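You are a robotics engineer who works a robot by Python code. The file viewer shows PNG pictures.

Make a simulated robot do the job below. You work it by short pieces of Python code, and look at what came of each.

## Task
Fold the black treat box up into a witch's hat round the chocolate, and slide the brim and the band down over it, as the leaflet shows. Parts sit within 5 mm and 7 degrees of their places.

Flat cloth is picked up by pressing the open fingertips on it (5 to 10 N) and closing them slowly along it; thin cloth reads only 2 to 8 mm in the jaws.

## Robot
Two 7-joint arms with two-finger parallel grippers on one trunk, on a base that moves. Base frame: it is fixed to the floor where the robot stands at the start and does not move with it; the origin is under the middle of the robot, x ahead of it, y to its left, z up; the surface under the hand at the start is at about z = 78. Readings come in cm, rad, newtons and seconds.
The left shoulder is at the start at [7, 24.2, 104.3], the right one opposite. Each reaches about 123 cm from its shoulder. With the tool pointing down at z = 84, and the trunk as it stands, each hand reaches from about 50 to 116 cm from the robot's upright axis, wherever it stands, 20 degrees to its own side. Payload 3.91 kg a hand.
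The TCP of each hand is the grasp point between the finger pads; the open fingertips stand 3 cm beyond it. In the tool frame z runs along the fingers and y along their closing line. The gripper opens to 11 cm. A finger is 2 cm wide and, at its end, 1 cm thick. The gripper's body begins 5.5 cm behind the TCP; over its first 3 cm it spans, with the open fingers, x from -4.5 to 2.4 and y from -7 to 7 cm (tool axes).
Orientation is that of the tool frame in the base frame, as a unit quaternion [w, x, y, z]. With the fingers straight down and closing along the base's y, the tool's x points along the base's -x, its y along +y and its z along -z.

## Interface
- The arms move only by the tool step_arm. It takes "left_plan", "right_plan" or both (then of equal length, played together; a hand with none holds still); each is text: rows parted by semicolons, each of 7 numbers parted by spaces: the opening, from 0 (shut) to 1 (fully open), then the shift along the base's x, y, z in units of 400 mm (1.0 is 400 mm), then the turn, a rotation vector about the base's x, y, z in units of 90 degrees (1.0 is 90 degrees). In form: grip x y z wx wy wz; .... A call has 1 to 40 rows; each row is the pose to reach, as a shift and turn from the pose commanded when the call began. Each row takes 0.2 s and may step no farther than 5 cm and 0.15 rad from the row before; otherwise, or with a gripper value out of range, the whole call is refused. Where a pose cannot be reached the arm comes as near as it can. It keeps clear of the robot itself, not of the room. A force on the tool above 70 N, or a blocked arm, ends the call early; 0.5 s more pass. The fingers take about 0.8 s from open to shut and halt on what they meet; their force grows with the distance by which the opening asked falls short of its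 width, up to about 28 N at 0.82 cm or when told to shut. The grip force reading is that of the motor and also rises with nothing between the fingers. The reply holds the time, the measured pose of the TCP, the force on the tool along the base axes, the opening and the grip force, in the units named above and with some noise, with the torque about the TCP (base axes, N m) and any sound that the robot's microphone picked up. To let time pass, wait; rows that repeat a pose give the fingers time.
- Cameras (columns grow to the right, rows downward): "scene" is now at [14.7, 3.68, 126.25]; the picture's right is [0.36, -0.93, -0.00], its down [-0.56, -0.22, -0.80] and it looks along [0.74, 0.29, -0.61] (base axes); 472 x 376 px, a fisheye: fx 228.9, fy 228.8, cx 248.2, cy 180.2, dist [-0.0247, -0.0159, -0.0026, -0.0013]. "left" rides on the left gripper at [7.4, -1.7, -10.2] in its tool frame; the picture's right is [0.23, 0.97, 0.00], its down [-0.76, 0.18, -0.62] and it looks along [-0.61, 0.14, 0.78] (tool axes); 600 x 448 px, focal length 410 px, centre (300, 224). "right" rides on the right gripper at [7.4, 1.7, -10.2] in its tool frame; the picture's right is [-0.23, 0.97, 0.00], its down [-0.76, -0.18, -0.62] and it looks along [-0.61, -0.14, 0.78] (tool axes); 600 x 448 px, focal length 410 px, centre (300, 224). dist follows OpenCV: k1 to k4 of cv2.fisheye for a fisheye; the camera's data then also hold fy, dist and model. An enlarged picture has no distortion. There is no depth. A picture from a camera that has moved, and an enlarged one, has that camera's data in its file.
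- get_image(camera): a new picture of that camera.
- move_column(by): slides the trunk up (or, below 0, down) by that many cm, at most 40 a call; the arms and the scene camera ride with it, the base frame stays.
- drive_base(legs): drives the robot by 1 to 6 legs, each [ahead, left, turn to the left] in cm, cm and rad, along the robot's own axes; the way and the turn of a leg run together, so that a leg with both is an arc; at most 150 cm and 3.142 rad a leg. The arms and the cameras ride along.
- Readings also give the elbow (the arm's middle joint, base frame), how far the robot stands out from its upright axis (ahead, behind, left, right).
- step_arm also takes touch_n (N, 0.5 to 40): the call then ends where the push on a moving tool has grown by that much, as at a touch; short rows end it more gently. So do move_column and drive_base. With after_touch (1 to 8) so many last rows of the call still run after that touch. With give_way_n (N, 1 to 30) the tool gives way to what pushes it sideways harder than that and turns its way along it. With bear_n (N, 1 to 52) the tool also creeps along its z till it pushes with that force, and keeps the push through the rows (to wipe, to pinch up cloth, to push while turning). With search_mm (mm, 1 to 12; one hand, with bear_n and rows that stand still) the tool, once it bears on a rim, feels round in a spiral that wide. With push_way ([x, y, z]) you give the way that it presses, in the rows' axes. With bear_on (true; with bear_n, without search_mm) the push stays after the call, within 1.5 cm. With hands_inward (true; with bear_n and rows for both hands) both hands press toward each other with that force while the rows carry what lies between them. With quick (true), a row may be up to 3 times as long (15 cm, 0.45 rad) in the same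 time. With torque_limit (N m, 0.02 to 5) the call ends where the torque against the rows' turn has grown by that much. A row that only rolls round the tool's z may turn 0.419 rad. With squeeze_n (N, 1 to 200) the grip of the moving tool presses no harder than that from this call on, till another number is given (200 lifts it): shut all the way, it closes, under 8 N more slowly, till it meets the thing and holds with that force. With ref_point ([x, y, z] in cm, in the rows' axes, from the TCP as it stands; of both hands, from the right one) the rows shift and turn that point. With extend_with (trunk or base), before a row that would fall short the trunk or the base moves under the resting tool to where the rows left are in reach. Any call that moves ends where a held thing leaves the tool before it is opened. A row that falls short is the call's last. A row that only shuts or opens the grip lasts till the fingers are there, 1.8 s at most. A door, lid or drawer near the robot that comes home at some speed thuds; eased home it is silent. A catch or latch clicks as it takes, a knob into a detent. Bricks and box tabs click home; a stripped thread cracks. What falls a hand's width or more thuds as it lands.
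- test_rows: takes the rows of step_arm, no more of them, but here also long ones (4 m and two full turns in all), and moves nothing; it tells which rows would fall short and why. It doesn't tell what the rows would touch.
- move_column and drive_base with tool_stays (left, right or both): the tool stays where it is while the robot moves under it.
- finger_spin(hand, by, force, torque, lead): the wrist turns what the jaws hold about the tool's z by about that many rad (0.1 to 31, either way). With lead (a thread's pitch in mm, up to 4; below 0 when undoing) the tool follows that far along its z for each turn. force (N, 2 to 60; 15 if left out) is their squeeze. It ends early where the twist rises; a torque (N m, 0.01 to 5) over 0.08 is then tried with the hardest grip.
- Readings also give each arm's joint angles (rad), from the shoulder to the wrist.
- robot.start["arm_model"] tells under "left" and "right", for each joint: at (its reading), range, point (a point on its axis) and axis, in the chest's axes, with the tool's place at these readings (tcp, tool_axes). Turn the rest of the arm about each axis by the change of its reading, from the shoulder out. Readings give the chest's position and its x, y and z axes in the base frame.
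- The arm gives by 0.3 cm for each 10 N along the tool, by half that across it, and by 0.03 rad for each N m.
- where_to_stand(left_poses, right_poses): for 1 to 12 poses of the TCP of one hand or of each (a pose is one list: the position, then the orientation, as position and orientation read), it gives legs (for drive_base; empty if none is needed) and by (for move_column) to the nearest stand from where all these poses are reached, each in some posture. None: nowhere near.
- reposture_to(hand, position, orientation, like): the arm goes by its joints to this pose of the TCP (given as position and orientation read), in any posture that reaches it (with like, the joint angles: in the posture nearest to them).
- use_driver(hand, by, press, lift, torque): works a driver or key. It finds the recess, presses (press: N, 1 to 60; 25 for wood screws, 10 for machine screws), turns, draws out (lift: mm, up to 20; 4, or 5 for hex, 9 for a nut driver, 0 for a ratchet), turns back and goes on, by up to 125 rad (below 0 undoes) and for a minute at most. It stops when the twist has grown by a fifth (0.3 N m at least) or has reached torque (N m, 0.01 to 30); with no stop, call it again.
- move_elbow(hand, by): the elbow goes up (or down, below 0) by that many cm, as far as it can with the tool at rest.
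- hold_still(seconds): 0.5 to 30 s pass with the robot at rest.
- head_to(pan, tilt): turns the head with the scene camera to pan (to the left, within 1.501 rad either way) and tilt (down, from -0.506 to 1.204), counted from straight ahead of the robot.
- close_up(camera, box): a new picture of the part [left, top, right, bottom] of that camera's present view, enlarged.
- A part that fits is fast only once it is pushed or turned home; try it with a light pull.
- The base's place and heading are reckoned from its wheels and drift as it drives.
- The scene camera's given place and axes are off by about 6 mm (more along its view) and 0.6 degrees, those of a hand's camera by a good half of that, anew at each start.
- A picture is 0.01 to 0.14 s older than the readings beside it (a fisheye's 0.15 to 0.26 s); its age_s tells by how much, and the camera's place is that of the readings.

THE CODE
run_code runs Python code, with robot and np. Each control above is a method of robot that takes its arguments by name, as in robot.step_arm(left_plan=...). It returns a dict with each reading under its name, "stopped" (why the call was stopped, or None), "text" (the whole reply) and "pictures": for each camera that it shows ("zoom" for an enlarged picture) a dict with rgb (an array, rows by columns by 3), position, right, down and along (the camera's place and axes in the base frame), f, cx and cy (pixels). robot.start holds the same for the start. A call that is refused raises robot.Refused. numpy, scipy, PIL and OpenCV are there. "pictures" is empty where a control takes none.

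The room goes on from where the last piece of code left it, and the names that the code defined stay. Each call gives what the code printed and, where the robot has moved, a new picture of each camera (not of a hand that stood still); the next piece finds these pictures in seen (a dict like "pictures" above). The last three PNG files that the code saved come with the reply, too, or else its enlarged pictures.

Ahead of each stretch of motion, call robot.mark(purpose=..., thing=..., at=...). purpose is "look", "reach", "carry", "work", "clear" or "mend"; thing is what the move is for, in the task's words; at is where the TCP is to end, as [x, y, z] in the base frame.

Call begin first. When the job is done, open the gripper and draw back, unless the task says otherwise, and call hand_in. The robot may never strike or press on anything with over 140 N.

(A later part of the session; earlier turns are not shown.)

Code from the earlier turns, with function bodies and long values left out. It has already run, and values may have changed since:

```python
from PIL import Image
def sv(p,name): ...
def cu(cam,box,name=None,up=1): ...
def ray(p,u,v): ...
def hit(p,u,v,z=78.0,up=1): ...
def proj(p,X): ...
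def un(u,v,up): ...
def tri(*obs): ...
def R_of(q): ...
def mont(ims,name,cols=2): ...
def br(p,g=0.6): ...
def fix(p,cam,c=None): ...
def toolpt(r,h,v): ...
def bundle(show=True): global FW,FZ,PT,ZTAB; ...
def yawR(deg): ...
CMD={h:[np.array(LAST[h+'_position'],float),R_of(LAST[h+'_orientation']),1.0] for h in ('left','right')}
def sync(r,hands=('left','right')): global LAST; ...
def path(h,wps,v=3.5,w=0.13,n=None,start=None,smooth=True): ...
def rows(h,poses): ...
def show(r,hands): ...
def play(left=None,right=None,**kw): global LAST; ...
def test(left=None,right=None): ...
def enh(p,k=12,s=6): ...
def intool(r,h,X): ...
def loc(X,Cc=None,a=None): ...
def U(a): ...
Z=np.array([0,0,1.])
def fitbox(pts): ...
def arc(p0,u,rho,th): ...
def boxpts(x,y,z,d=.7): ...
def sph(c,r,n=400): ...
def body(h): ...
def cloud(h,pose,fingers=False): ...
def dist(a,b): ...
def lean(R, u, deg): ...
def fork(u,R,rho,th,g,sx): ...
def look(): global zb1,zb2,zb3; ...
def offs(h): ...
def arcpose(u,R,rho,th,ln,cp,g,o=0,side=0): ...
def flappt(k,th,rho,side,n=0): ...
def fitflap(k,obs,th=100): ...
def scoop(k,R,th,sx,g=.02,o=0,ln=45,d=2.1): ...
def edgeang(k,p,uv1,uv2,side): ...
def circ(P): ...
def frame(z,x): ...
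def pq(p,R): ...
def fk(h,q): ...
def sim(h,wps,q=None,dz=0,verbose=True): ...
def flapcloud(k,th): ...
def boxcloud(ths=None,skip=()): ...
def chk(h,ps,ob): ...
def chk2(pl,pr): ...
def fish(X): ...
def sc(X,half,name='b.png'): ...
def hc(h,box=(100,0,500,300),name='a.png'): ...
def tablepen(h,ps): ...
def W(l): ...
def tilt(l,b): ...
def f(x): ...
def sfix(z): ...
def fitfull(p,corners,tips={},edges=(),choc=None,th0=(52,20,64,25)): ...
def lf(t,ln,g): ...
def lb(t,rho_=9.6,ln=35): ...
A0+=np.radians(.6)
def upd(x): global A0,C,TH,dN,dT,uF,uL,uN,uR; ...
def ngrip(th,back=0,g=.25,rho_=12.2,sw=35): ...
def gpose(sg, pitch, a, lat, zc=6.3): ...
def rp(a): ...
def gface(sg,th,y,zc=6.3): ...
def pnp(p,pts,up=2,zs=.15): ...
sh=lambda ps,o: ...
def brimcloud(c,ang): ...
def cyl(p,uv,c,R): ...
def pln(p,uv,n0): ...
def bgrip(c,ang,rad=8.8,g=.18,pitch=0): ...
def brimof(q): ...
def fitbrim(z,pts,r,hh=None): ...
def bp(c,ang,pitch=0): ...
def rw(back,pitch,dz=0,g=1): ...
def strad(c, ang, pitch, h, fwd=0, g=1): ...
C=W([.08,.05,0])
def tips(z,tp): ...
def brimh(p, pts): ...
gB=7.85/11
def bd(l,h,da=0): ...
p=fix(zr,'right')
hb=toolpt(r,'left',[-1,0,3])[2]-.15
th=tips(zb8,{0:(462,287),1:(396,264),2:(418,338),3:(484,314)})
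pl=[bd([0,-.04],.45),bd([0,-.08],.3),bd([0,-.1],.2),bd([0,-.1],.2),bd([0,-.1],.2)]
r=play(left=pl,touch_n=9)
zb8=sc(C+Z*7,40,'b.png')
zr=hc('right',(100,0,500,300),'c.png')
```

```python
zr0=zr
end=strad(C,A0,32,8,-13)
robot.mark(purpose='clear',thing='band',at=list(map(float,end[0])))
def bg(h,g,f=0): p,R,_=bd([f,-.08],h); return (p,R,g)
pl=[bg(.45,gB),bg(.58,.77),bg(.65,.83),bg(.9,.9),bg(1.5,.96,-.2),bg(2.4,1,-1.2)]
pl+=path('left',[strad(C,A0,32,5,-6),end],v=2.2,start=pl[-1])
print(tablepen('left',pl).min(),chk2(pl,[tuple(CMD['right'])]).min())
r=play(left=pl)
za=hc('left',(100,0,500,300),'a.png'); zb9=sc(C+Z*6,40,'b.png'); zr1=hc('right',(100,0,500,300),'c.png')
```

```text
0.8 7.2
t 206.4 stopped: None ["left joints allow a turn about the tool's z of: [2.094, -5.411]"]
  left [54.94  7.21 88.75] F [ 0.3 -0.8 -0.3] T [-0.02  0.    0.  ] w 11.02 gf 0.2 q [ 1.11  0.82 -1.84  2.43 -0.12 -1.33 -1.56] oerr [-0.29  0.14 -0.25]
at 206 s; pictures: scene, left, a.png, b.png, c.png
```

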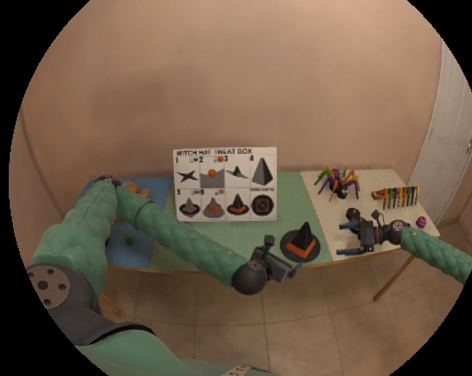

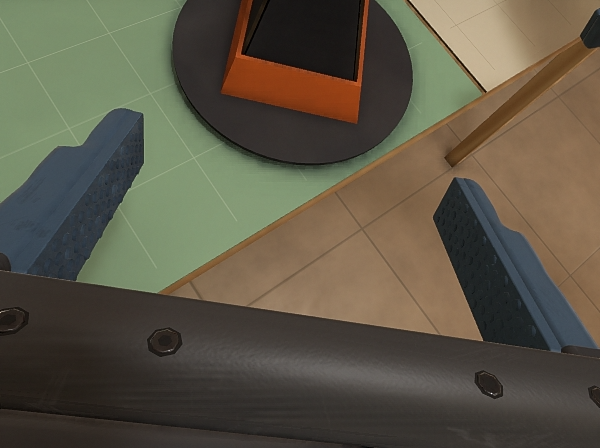

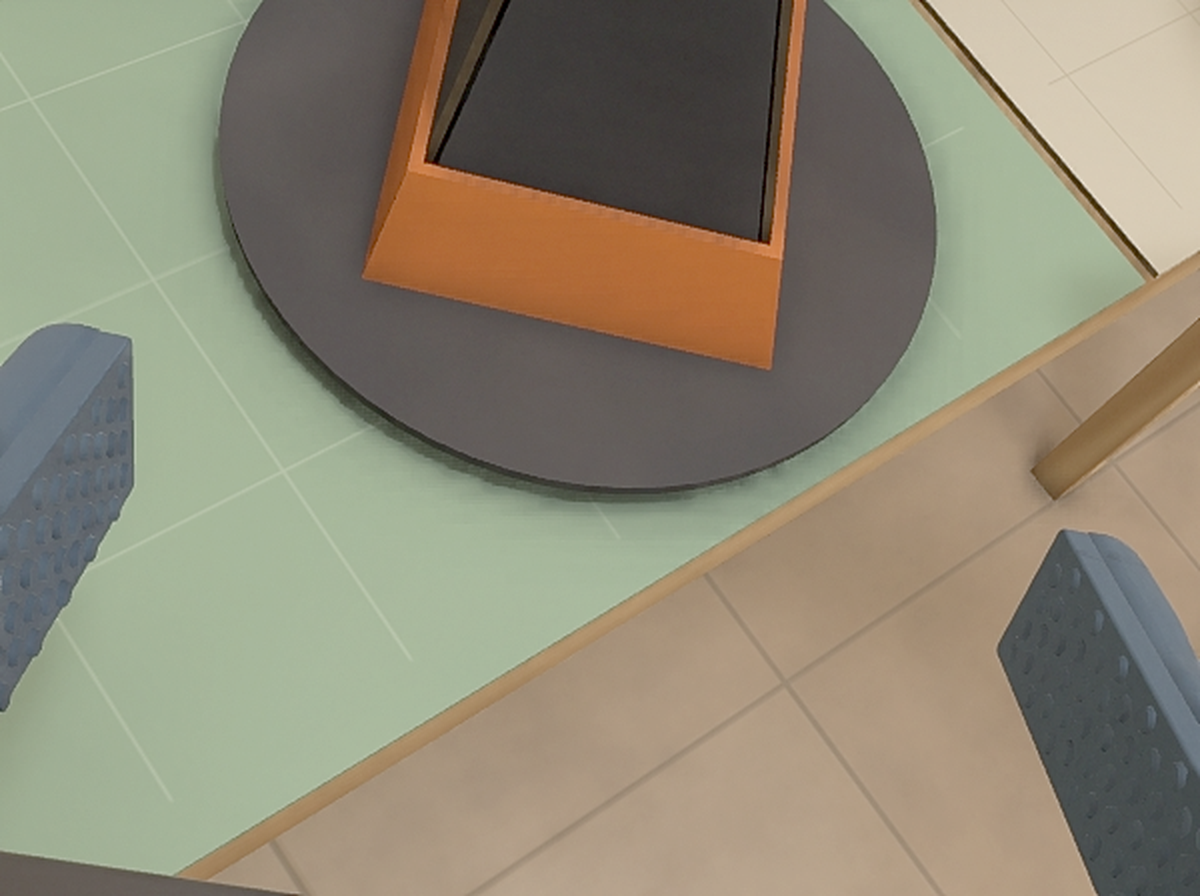

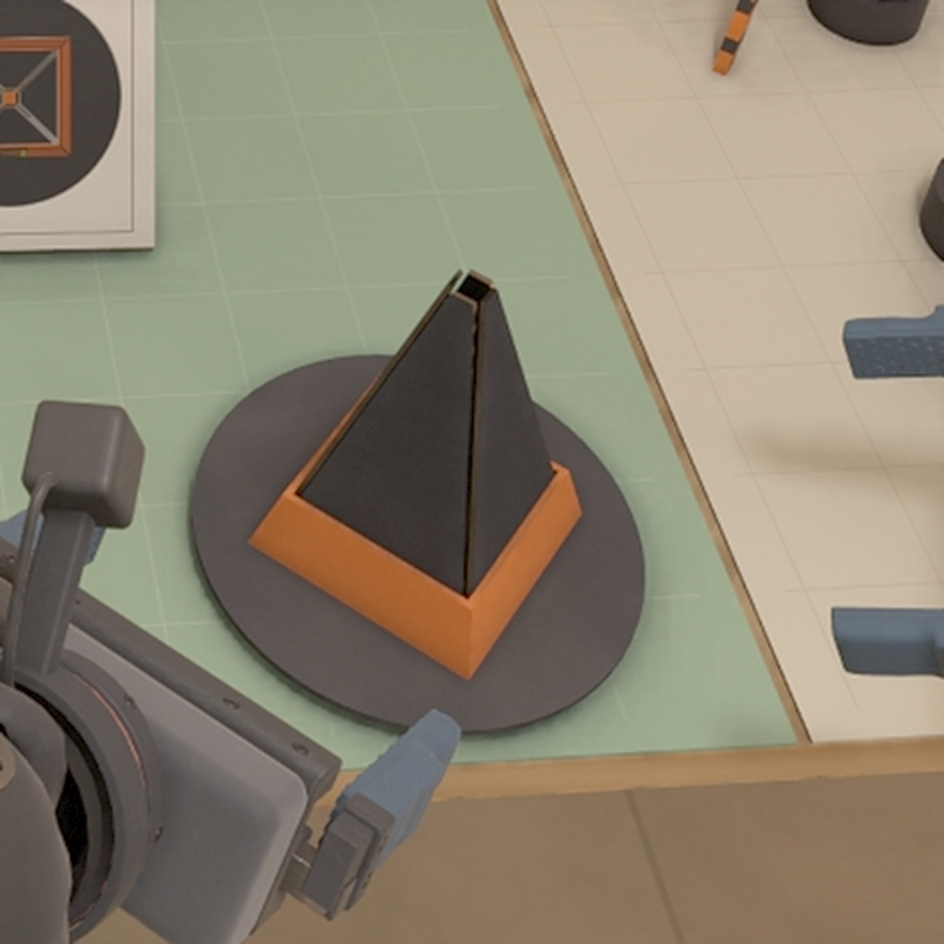

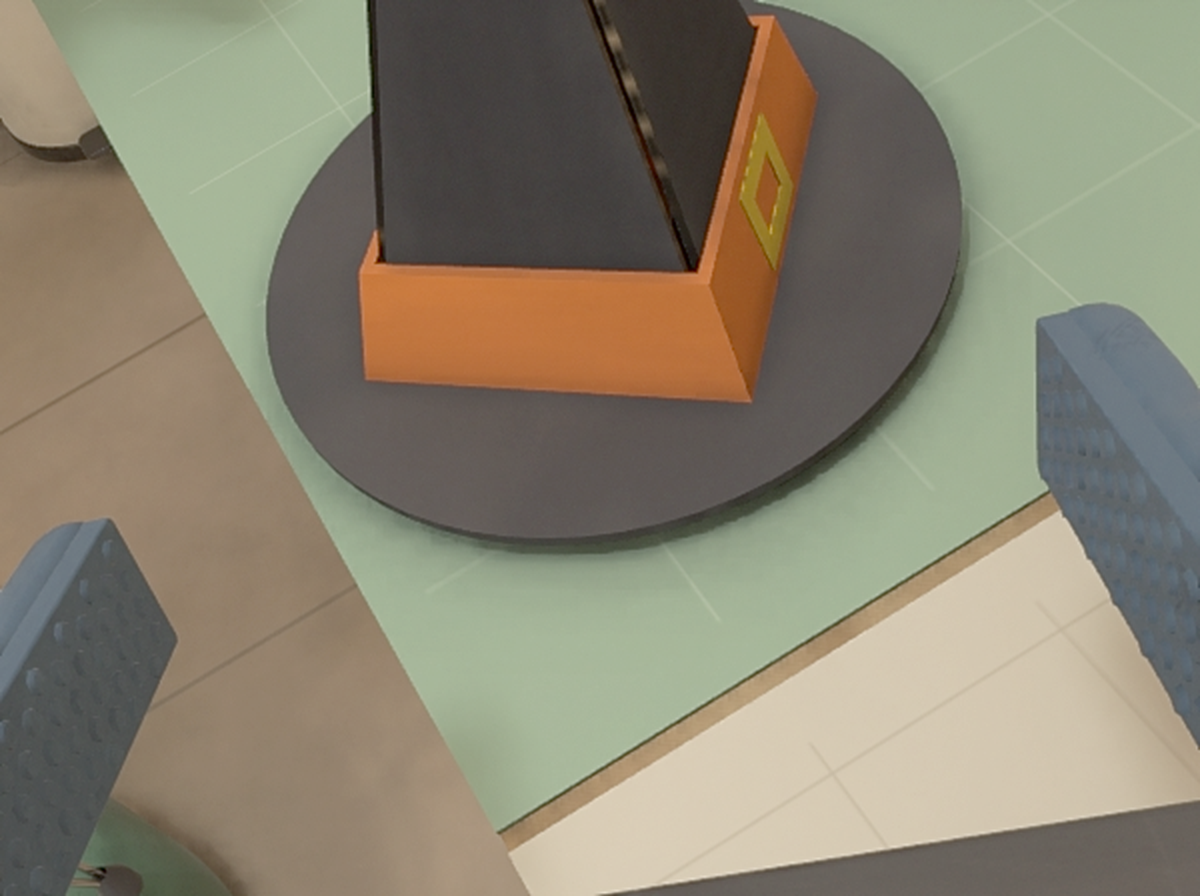

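```python
r=robot.hold_still(seconds=4)
zr2=hc('right',(100,0,500,300),'c.png'); zb10=sc(C+Z*6,40,'b.png')
def oc(z):
    a=z['rgb'].astype(float); m=(a[...,0]>1.7*a[...,1])&(a[...,0]>60); m[:, 450:]=False; v,u=np.nonzero(m); return u.mean(),v.mean(),m.sum()
print(oc(zr1),oc(zr2))
z=cu('scene',[168,135,284,230]); br(z).resize((1180,940),Image.LANCZOS).save('a.png')
```

```text
(np.float64(303.70992039191674), np.float64(144.52351500306185), np.int64(16330)) (np.float64(303.2559371574717), np.float64(144.05565704542687), np.int64(16422))
at 210 s; pictures: scene, c.png, b.png, a.png
```

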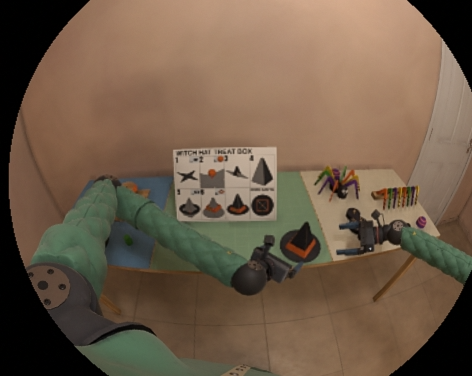

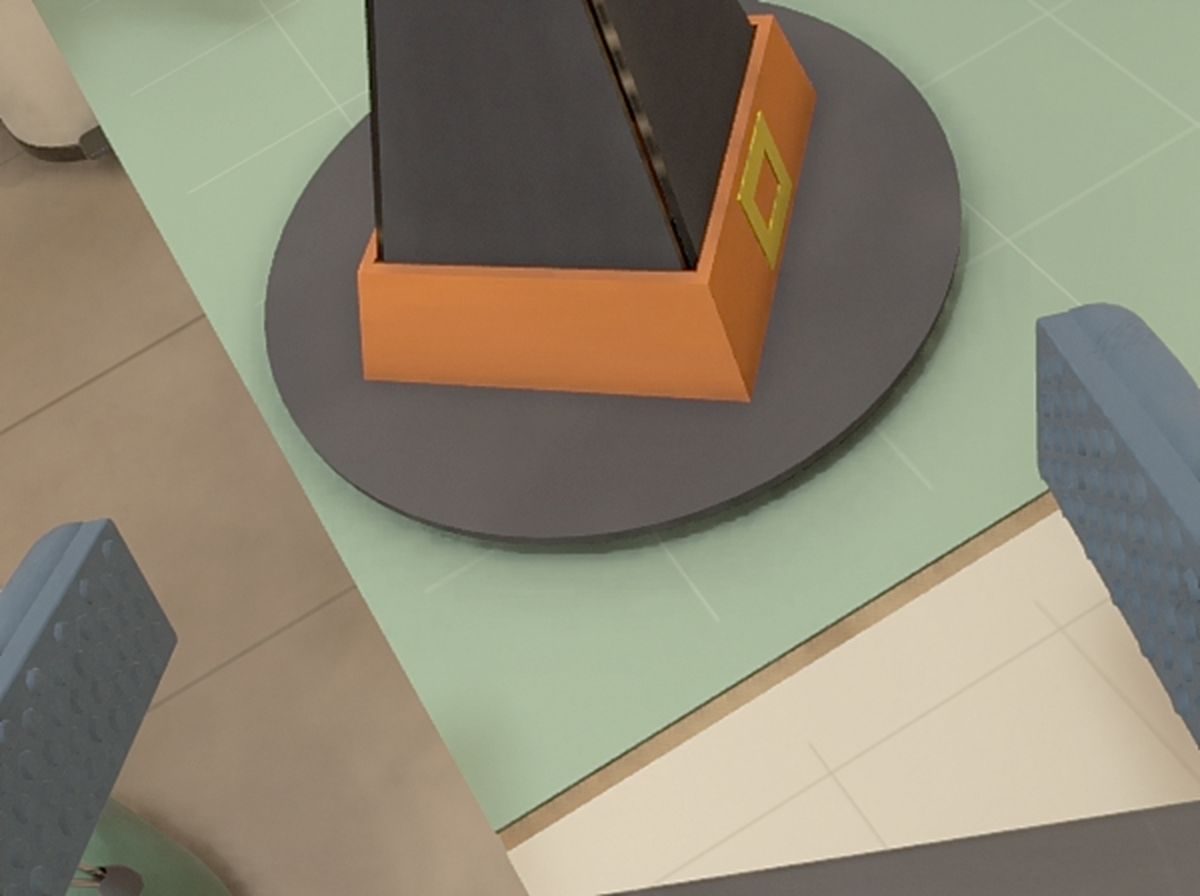

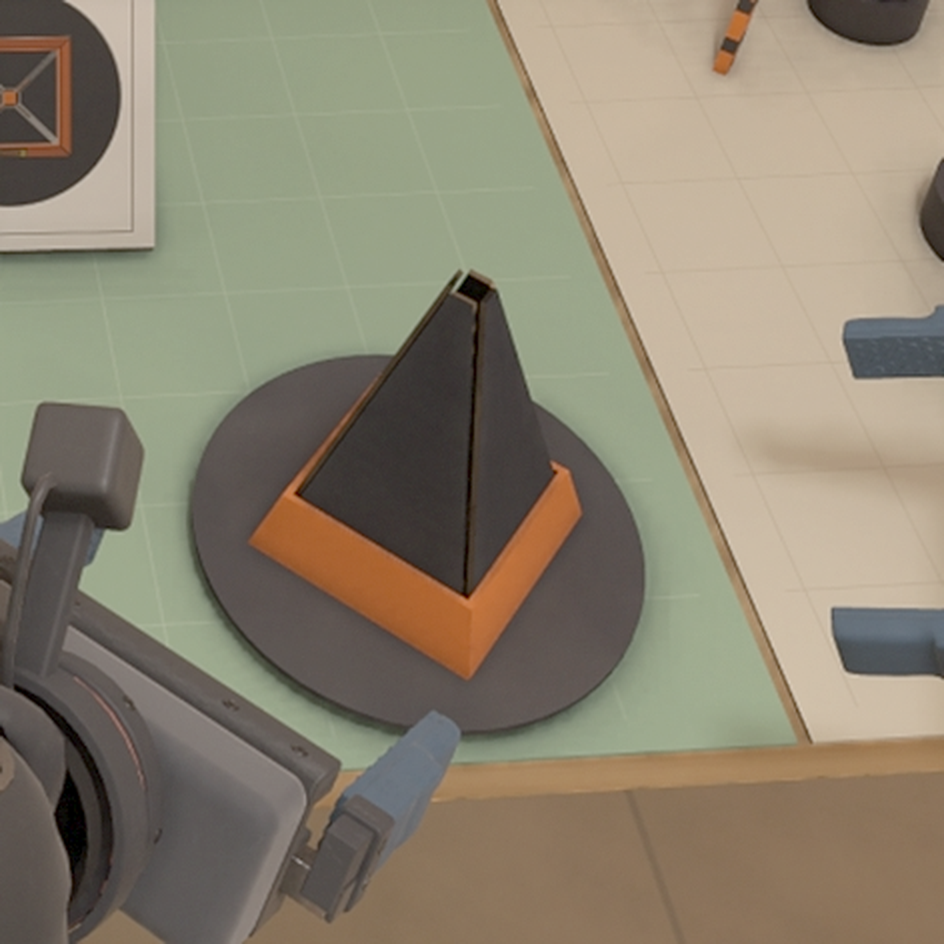

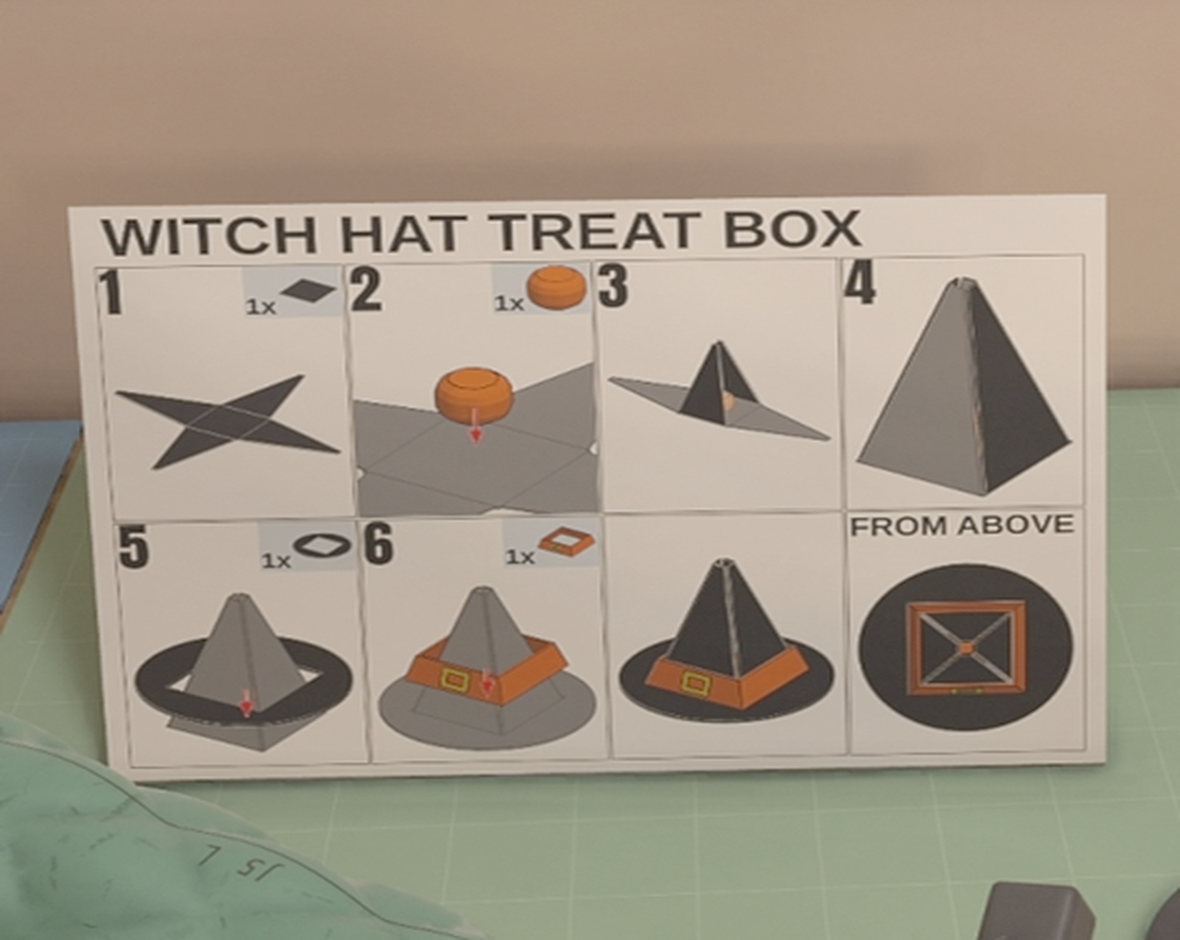

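Request:
hand_in()

```text
Handed in.
```

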